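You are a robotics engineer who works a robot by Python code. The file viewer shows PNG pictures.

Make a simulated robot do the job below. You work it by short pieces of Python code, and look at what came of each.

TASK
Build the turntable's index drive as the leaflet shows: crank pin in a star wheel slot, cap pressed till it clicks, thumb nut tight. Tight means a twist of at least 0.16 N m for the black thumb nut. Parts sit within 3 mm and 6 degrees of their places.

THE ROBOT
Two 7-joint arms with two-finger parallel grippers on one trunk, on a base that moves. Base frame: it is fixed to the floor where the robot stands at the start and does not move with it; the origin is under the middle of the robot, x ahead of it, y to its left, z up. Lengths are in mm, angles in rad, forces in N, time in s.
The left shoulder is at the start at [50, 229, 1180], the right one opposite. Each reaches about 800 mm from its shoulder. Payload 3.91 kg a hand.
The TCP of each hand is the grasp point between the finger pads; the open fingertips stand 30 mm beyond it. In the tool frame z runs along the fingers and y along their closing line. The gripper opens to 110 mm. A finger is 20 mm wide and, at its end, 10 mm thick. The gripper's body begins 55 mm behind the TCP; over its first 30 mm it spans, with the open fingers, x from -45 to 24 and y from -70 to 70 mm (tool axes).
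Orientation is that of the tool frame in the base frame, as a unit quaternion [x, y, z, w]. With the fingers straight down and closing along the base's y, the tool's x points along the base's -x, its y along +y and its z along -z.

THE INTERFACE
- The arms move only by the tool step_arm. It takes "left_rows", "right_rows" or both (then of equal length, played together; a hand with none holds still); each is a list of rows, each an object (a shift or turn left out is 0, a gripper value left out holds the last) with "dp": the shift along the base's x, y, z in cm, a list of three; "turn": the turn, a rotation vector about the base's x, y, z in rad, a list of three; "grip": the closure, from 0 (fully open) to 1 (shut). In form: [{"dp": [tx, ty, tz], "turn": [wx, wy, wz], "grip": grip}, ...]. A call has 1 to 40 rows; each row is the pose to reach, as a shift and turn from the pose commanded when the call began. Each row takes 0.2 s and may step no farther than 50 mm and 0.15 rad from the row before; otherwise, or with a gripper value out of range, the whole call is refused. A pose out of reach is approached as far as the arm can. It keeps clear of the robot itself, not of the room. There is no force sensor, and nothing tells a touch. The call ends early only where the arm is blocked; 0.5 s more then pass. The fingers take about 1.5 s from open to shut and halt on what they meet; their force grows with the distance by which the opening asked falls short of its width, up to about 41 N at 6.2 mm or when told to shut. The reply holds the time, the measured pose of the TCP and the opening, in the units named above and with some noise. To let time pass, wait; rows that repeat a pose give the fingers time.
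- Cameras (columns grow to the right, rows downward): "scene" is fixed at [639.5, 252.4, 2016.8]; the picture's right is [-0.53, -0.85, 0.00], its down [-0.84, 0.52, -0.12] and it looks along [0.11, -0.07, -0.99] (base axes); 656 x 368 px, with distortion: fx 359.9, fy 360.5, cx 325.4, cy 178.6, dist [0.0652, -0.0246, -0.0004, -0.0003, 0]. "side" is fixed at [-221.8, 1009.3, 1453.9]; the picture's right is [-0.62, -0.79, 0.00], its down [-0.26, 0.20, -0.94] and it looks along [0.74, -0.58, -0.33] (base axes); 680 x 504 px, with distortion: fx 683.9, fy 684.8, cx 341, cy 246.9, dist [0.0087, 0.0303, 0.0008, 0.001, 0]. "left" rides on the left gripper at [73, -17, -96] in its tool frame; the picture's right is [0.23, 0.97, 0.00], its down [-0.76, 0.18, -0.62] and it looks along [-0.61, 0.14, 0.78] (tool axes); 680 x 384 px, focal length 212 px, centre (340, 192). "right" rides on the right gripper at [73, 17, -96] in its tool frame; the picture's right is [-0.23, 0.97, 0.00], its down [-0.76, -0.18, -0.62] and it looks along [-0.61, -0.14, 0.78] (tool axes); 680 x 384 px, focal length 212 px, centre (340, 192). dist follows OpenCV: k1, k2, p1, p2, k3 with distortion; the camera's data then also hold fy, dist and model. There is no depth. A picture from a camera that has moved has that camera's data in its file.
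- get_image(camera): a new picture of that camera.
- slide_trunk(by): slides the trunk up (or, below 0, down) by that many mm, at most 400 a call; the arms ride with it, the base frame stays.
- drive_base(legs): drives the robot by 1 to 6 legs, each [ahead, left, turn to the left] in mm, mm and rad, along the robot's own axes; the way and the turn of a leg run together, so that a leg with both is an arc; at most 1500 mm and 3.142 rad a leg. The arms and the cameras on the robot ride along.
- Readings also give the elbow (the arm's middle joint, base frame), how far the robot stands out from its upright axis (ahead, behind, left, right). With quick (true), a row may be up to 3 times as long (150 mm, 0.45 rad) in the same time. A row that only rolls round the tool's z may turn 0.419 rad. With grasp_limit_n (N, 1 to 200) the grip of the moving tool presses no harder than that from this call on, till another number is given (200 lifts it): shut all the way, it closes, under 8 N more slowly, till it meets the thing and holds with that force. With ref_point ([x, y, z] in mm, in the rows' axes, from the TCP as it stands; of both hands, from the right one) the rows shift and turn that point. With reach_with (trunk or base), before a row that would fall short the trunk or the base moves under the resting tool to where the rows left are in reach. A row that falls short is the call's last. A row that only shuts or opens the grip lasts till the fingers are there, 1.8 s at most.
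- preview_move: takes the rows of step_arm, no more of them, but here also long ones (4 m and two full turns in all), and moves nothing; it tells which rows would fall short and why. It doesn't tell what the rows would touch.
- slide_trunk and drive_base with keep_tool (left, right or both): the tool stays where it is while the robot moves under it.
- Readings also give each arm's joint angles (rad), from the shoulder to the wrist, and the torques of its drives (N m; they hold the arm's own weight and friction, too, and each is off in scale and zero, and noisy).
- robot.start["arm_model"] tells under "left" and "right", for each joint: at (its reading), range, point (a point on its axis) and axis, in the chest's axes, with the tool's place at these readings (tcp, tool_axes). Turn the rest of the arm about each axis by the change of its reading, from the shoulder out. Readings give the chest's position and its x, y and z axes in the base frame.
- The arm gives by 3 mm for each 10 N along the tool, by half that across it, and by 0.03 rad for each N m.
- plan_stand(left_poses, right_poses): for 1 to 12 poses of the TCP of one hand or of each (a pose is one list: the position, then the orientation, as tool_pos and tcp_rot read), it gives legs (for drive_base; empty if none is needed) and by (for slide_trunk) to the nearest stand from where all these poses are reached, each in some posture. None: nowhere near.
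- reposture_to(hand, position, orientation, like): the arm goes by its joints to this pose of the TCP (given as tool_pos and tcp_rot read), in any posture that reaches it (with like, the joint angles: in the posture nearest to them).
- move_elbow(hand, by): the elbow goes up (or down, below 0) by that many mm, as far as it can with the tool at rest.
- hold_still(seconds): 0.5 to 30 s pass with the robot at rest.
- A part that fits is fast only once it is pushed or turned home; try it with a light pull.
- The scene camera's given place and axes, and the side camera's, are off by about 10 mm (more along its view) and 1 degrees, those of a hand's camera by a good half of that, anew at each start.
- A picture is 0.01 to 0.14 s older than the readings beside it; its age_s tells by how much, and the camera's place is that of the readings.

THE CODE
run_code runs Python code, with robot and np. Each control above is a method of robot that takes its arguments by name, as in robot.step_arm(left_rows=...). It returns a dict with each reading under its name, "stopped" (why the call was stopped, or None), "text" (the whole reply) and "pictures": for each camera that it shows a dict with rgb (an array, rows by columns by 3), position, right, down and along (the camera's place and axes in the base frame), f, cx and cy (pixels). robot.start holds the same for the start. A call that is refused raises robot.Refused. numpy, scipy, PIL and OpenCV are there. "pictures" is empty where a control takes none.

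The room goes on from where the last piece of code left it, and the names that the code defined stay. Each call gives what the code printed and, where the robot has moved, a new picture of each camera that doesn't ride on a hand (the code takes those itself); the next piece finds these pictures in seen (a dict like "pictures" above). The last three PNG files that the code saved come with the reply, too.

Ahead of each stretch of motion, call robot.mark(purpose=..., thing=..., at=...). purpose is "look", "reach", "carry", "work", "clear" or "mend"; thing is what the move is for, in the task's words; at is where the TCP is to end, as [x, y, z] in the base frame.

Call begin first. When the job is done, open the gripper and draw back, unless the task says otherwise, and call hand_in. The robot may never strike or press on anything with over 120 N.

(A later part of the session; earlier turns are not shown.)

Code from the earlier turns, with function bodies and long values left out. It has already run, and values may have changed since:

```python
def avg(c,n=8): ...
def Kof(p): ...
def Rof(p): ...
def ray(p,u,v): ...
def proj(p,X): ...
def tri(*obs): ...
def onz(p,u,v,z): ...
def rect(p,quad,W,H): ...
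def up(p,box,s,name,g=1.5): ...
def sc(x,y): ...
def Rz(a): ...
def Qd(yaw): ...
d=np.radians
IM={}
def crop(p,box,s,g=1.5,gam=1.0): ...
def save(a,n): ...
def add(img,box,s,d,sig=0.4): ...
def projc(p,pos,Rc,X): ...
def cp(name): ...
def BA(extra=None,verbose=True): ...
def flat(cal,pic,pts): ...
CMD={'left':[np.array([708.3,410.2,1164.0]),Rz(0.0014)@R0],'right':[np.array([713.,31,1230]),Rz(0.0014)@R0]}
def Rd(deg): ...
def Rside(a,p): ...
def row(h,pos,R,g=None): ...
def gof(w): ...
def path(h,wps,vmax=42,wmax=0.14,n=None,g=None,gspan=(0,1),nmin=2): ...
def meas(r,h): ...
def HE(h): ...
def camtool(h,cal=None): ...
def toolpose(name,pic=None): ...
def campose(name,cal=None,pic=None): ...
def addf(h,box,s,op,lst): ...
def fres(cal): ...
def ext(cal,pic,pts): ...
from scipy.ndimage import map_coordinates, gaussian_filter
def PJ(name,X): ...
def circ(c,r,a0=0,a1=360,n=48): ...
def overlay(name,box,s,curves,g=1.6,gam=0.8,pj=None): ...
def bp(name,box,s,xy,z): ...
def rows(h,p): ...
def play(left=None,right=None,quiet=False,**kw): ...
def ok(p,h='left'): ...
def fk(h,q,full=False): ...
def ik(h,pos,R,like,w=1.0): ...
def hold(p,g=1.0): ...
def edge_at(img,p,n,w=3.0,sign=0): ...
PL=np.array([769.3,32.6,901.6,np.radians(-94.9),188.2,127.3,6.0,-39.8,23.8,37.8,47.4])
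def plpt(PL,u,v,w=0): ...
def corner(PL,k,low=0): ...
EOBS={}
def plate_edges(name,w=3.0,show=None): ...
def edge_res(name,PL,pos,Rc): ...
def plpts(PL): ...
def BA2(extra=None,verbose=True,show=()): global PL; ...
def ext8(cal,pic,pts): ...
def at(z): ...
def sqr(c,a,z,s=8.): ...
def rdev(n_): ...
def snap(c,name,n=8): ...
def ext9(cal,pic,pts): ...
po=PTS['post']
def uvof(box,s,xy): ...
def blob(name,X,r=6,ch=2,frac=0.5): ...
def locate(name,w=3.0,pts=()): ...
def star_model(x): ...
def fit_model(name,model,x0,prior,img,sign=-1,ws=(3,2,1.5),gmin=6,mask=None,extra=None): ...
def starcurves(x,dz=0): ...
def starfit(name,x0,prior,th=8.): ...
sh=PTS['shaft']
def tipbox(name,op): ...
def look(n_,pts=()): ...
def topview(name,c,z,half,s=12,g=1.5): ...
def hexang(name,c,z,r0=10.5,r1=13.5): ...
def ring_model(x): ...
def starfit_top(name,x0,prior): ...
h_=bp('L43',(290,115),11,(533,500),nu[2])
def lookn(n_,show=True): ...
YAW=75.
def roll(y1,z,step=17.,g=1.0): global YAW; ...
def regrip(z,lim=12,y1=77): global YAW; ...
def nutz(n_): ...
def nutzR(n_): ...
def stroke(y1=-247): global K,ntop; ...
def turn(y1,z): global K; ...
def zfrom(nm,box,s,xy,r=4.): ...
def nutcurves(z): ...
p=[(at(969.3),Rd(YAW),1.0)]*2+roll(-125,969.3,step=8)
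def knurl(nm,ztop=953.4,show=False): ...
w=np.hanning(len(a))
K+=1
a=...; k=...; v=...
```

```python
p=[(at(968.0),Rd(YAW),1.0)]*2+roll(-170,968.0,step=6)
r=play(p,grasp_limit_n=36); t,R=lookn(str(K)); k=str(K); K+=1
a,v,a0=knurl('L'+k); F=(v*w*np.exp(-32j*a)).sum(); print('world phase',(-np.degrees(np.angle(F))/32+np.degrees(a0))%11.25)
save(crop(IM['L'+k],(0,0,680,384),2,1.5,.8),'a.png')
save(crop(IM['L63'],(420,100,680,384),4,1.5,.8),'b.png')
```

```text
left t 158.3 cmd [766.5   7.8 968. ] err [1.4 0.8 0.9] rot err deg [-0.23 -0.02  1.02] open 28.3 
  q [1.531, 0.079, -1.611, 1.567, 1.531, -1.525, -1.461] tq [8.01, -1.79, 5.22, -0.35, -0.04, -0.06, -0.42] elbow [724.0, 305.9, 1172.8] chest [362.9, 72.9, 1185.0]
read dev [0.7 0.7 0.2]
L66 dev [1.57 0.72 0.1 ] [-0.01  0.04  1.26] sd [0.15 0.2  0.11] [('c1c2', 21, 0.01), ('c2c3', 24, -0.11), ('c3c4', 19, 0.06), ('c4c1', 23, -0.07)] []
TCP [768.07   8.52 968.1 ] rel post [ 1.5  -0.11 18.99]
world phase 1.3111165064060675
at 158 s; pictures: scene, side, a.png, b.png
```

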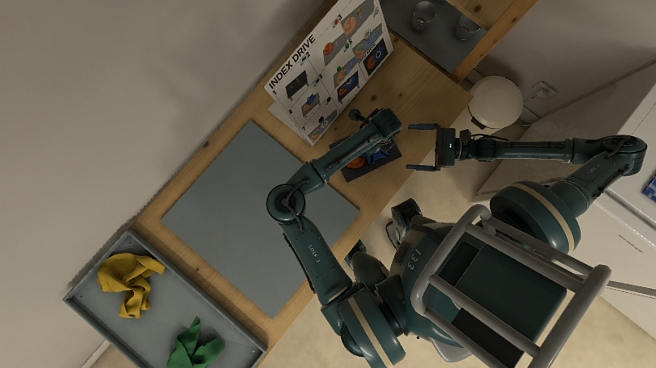

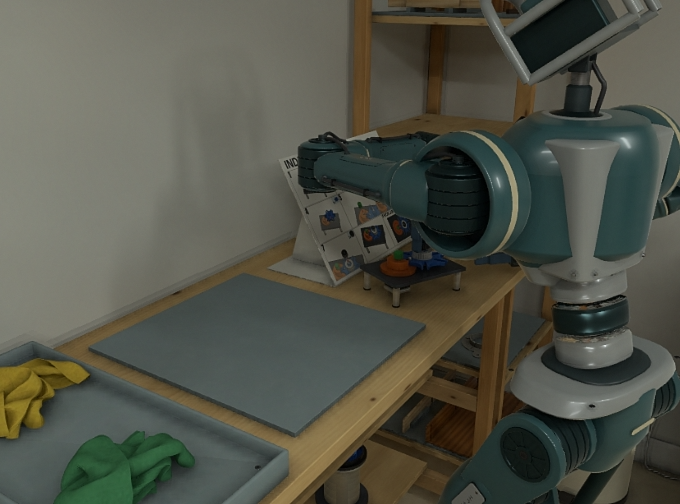

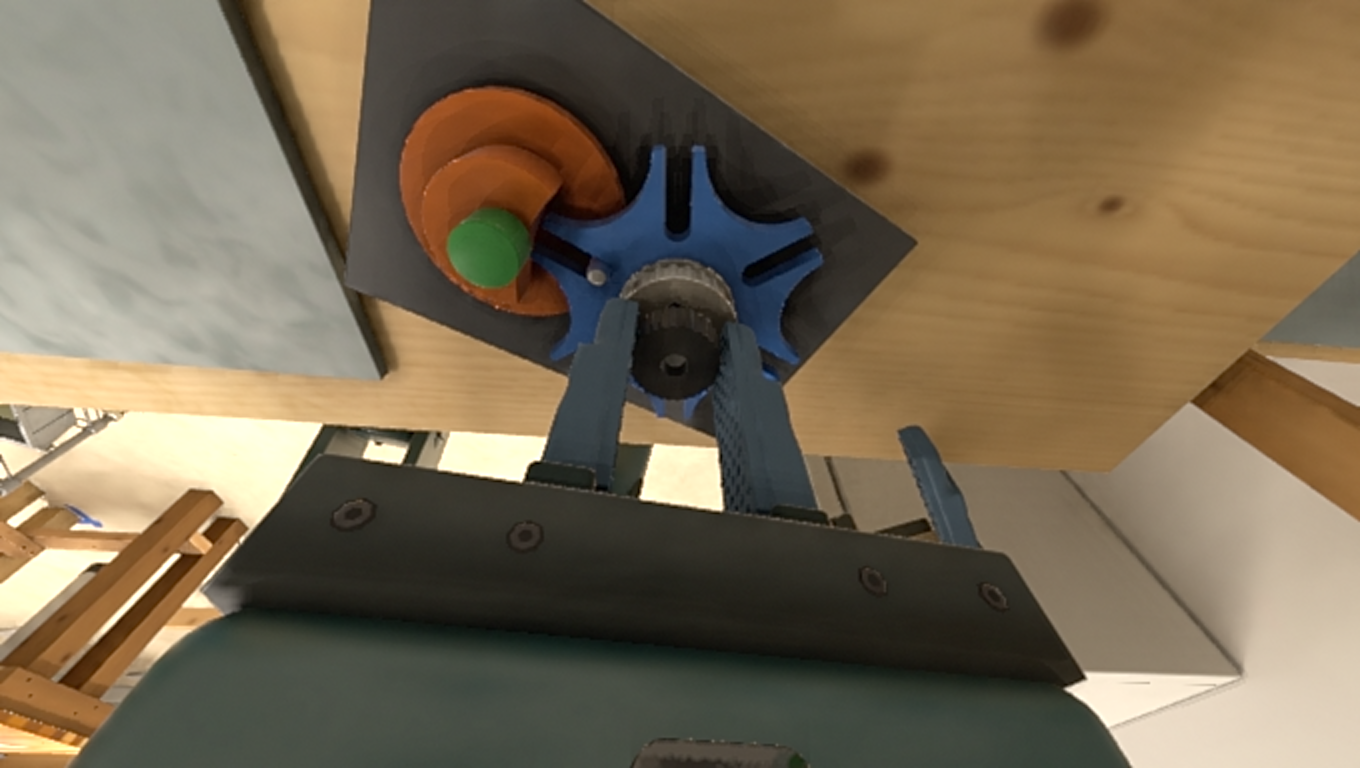

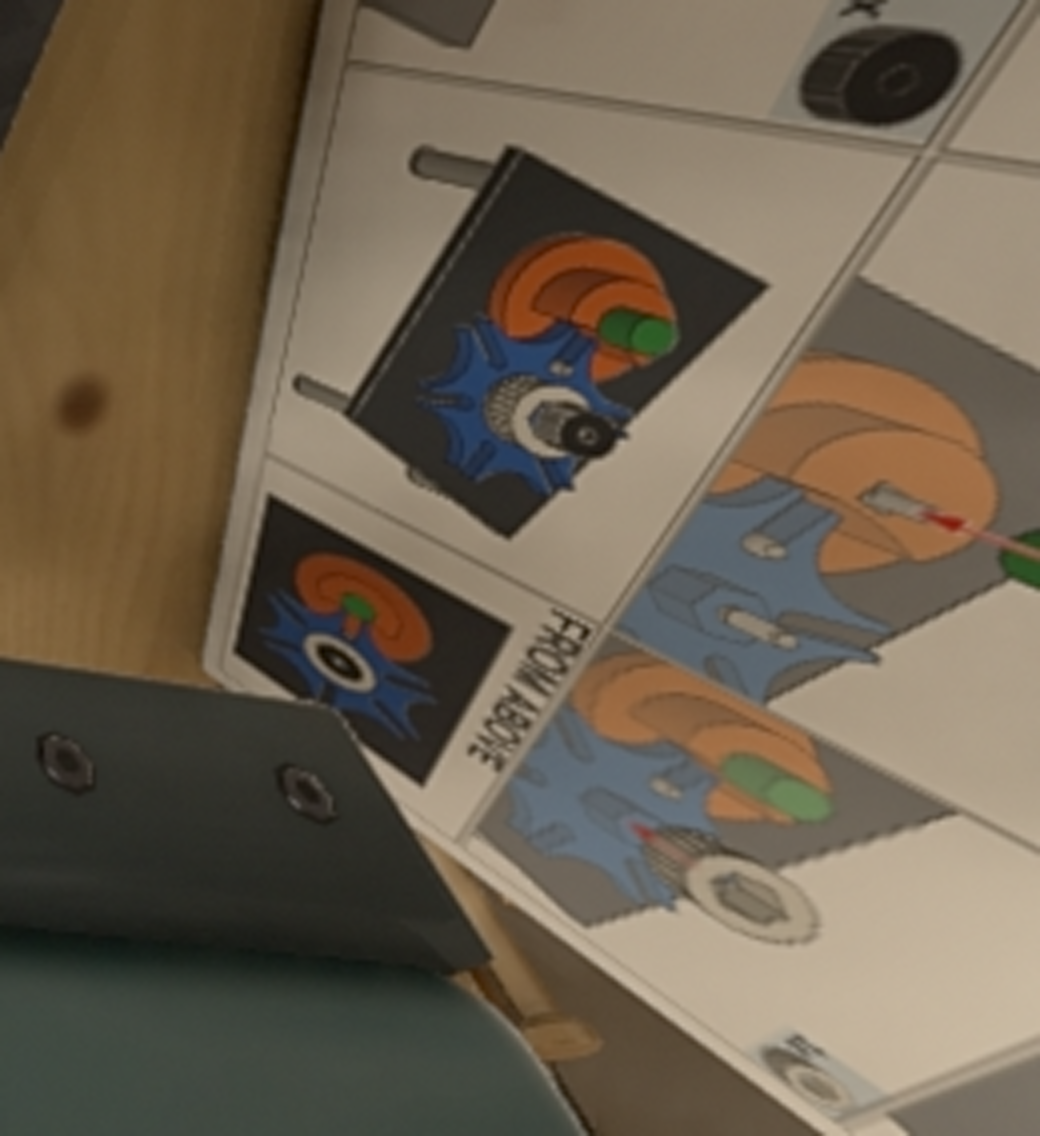

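```python
robot.mark(purpose='clear',thing='black thumb nut',at=[700,260,1090])
r=play([(at(968.0),Rd(YAW),gof(50))],grasp_limit_n=200); t,R=lookn(str(K)); k=str(K); K+=1; nm='L'+k
xs,sd,n,e=starfit_top(nm,[po[0],po[1],919.5,d(83.6),4.4,64.0,24.1,0,0],[1,1,.3,.05,.2,.2,.3,.003,.003]); print('star',(xs[:3]-po).round(2),np.degrees(xs[3]),n,e)
nomang=np.degrees(PL[3])+180; print('nominal',nomang)
u=np.array([np.cos(PL[3]),np.sin(PL[3]),0])
pin_nom=np.append((sh+31.6*u)[:2],924.9)
save(overlay(nm,(190,30,430,230),5,starcurves(xs)[:0]+[circ(pin_nom,3),circ([sh[0],sh[1],928.8],22.8),circ([sh[0],sh[1],943.3],9.75),circ([po[0],po[1],935.3],21.8),circ([po[0],po[1],953.2],14.5)],1.6),'a.png')
a,v,a0=knurl(nm); F=(v*w*np.exp(-32j*a)).sum(); print('world phase',(-np.degrees(np.angle(F))/32+np.degrees(a0))%11.25)
```

```text
left t 159.1 cmd [766.5   7.8 968. ] err [0.1 1.2 0.2] rot err deg [-0.11 -0.01  0.21] open 50.3 
  q [1.529, 0.08, -1.613, 1.573, 1.529, -1.524, -1.468] tq [9.05, -0.8, 6.69, -0.67, 0.02, -0.08, -0.08] elbow [723.3, 307.7, 1172.1] chest [363.0, 72.9, 1184.9]
read dev [-0.7  0.9 -0.9]
L67 dev [ 0.58  1.35 -1.12] [0.01 0.02 0.45] sd [0.14 0.2  0.11] [('c1c2', 20, 0.04), ('c2c3', 25, -0.07), ('c3c4', 20, 0.05), ('c4c1', 26, -0.03)] []
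TCP [767.08   9.15 966.88] rel post [ 0.51  0.52 17.77]
star [  0.18  -0.21 -29.73] 83.55289235762324 77 0.13813489326975717
nominal 84.93314640352035
world phase 1.4582645507293712
at 159 s; pictures: scene, side, a.png
```

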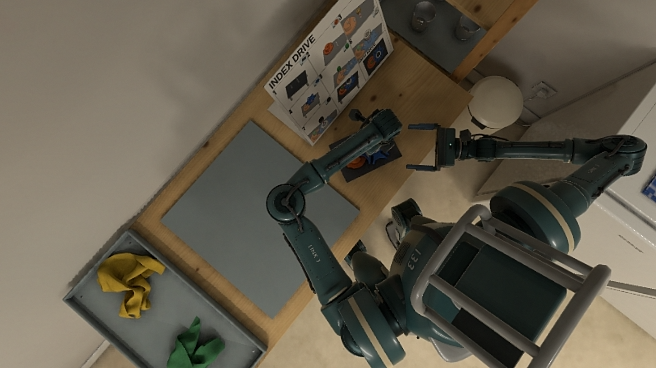

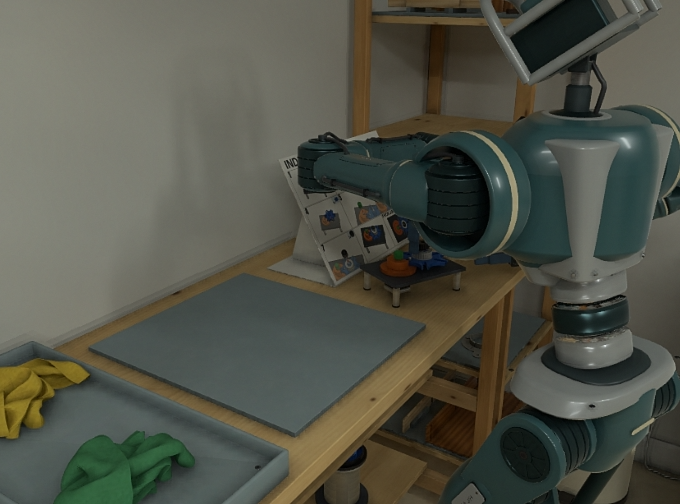

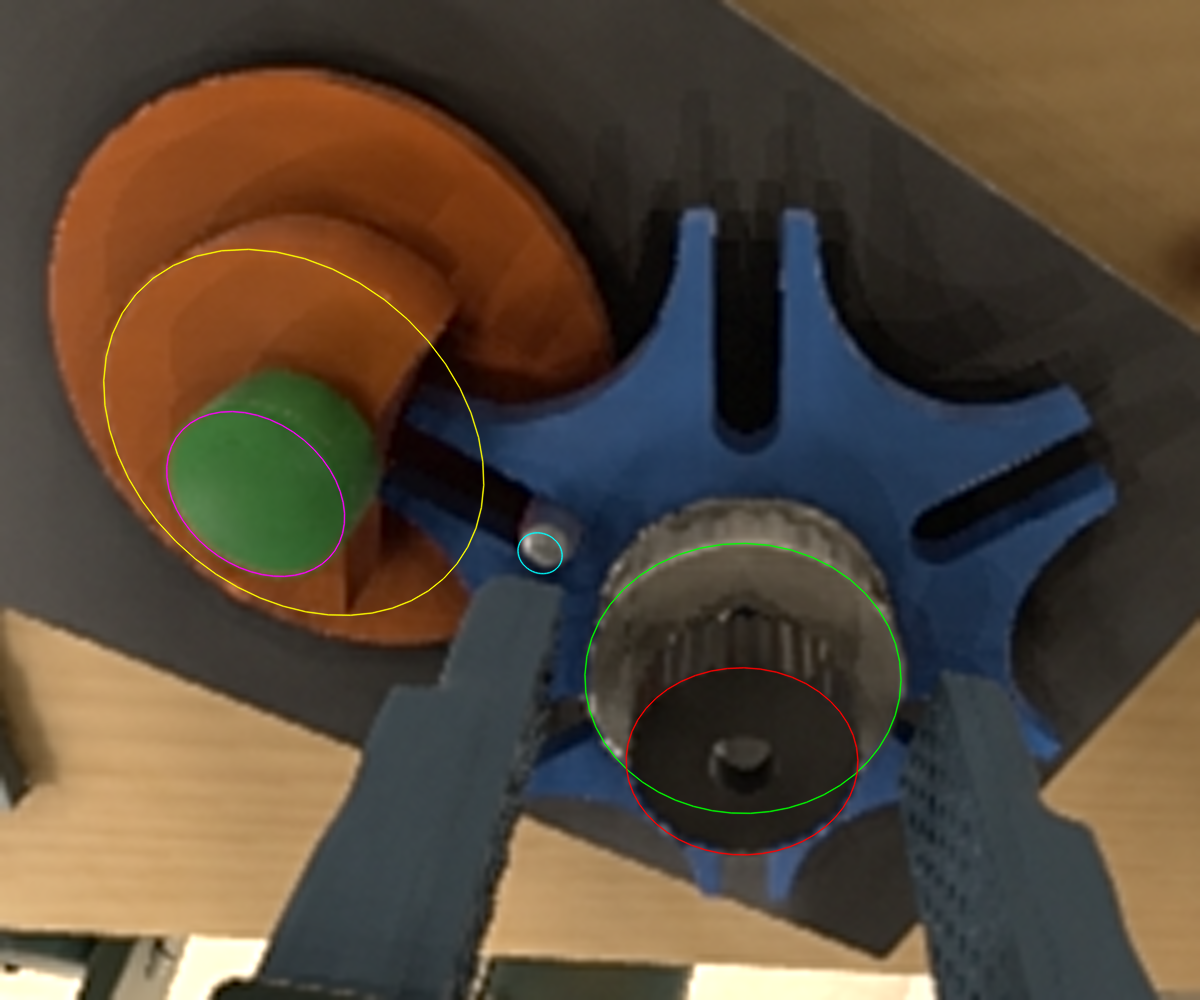

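```python
pl=path('left',[(at(1015),Rd(-170)),([748,90,1065],Rd(-150)),([700,270,1095],Rd(-110))],g=0.0,gspan=(.3,.9),vmax=38)
pr=path('right',[(CMD['right'][0]+[-12,-65,75],CMD['right'][1])],n=len(pl))
pv=robot.preview_move(left_rows=rows('left',pl),right_rows=rows('right',pr)); print(len(pl),len(pr),pv['text'])
if 'every row is in reach' in pv['text']:
    robot.mark(purpose='clear',thing='index drive',at=[700,270,1095])
    r=play(pl,pr)
    S9=snap('scene','S99',10); D9=snap('side','D99',10); R9=snap('right','R99',8)
    save(np.hstack([crop(S9,(320,110,410,190),7,1.8,.85),crop(D9,(355,230,475,310),7,2.0,.85)]),'a.png')
    save(crop(R9,(230,50,430,210),6,1.6,.8),'b.png')
    plate_edges('S99'); print([(a+b,len(e),float(np.round(np.median(r),2))) for (a,b,_,e),r in zip(EOBS['S99'],edge_res('S99',PL,*campose('S99')))])
```

```text
13 13 every row is in reach
left t 162.2 cmd [ 700.  270. 1095.] err [-0.9 -1.1  0.3] rot err deg [ 0.03  0.16 -0.11] open 110.0 
  q [1.78, 0.977, -1.419, 2.225, 1.868, -1.754, -0.634] tq [5.84, -1.37, 5.22, -2.45, 0.01, -0.14, -0.08] elbow [600.7, 545.7, 1224.3] chest [363.8, 72.1, 1182.3]
right t 162.2 cmd [ 681.6 -165.4 1012. ] err [-0.3  1.9  0.2] rot err deg [ 0.06  0.06 -0.11] open 110.1 
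  q [-1.159, 1.159, 0.62, 2.351, -0.213, 0.461, -1.972] tq [1.38, 3.22, 3.66, 3.32, 0.46, 0.29, -0.03] elbow [314.5, -444.0, 1121.6] chest [363.8, 72.1, 1182.3]
[('c1c2', 36, -0.08), ('c2c3', 36, 0.09), ('c3c4', 33, 0.32), ('c4c1', 32, 0.13)]
at 162 s; pictures: scene, side, a.png, b.png
```

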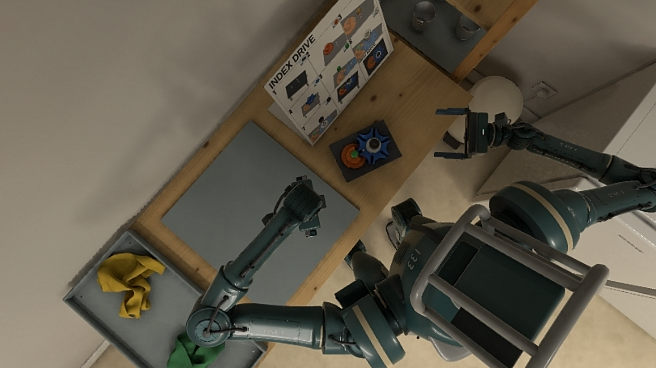

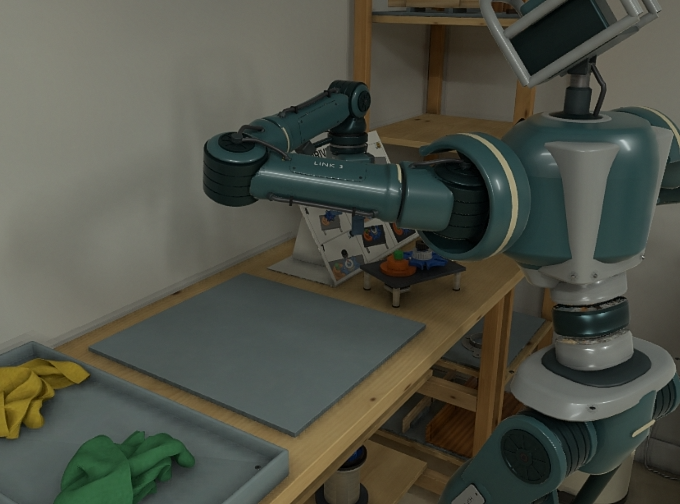

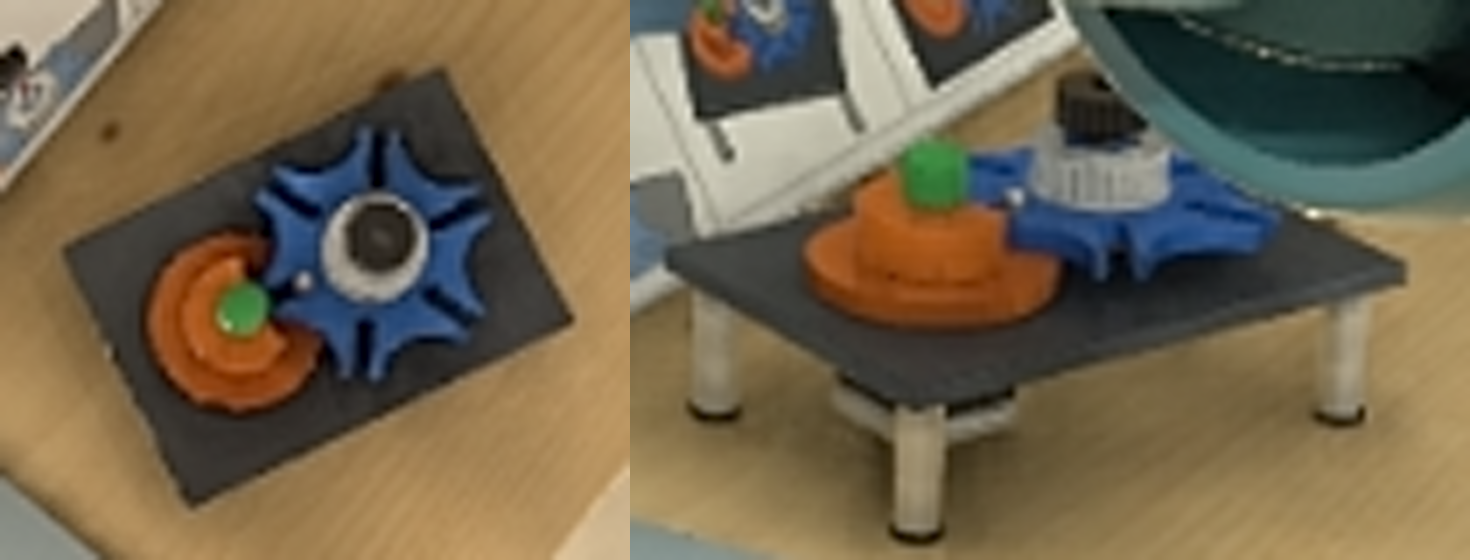

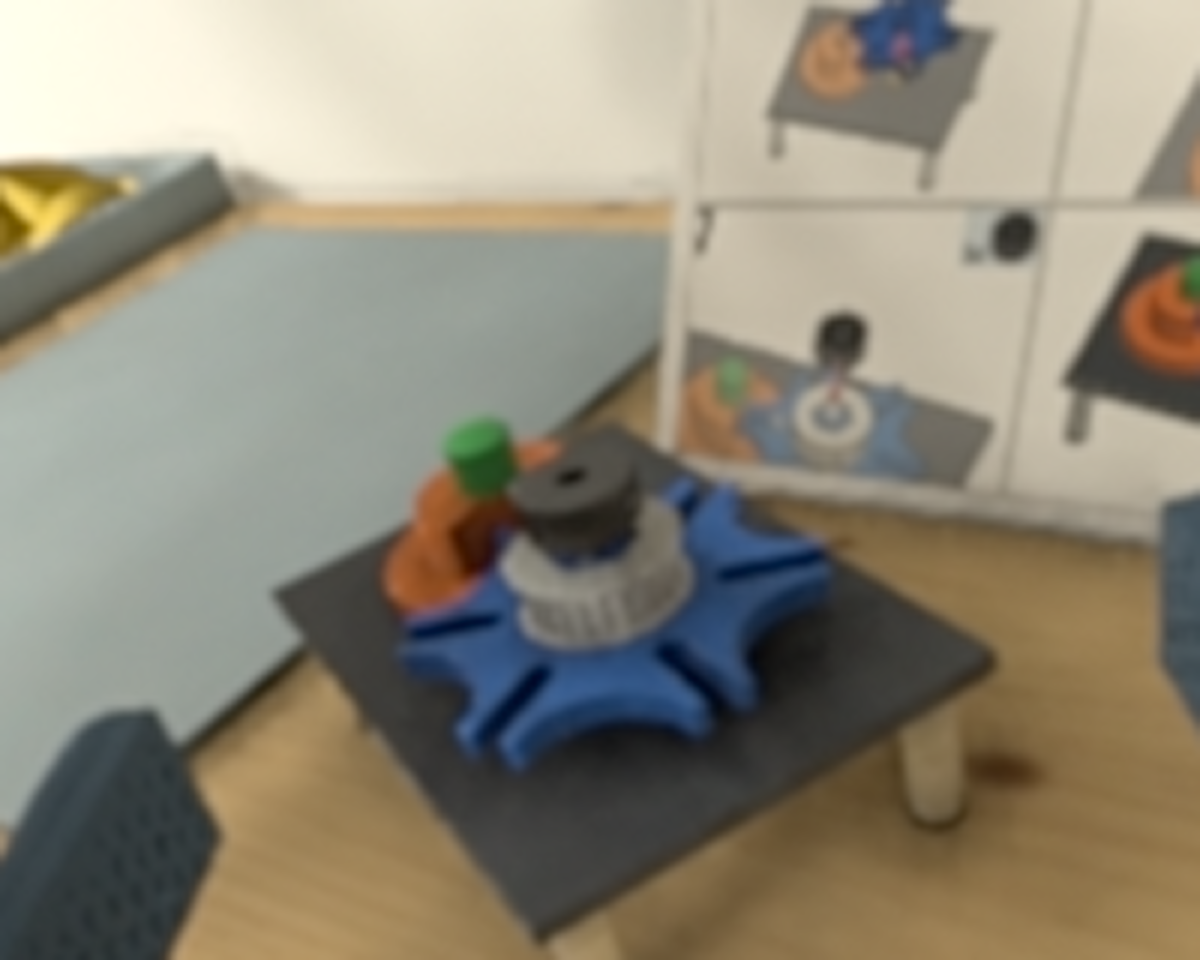

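Request:
hand_in()

```text
Handed in.
```

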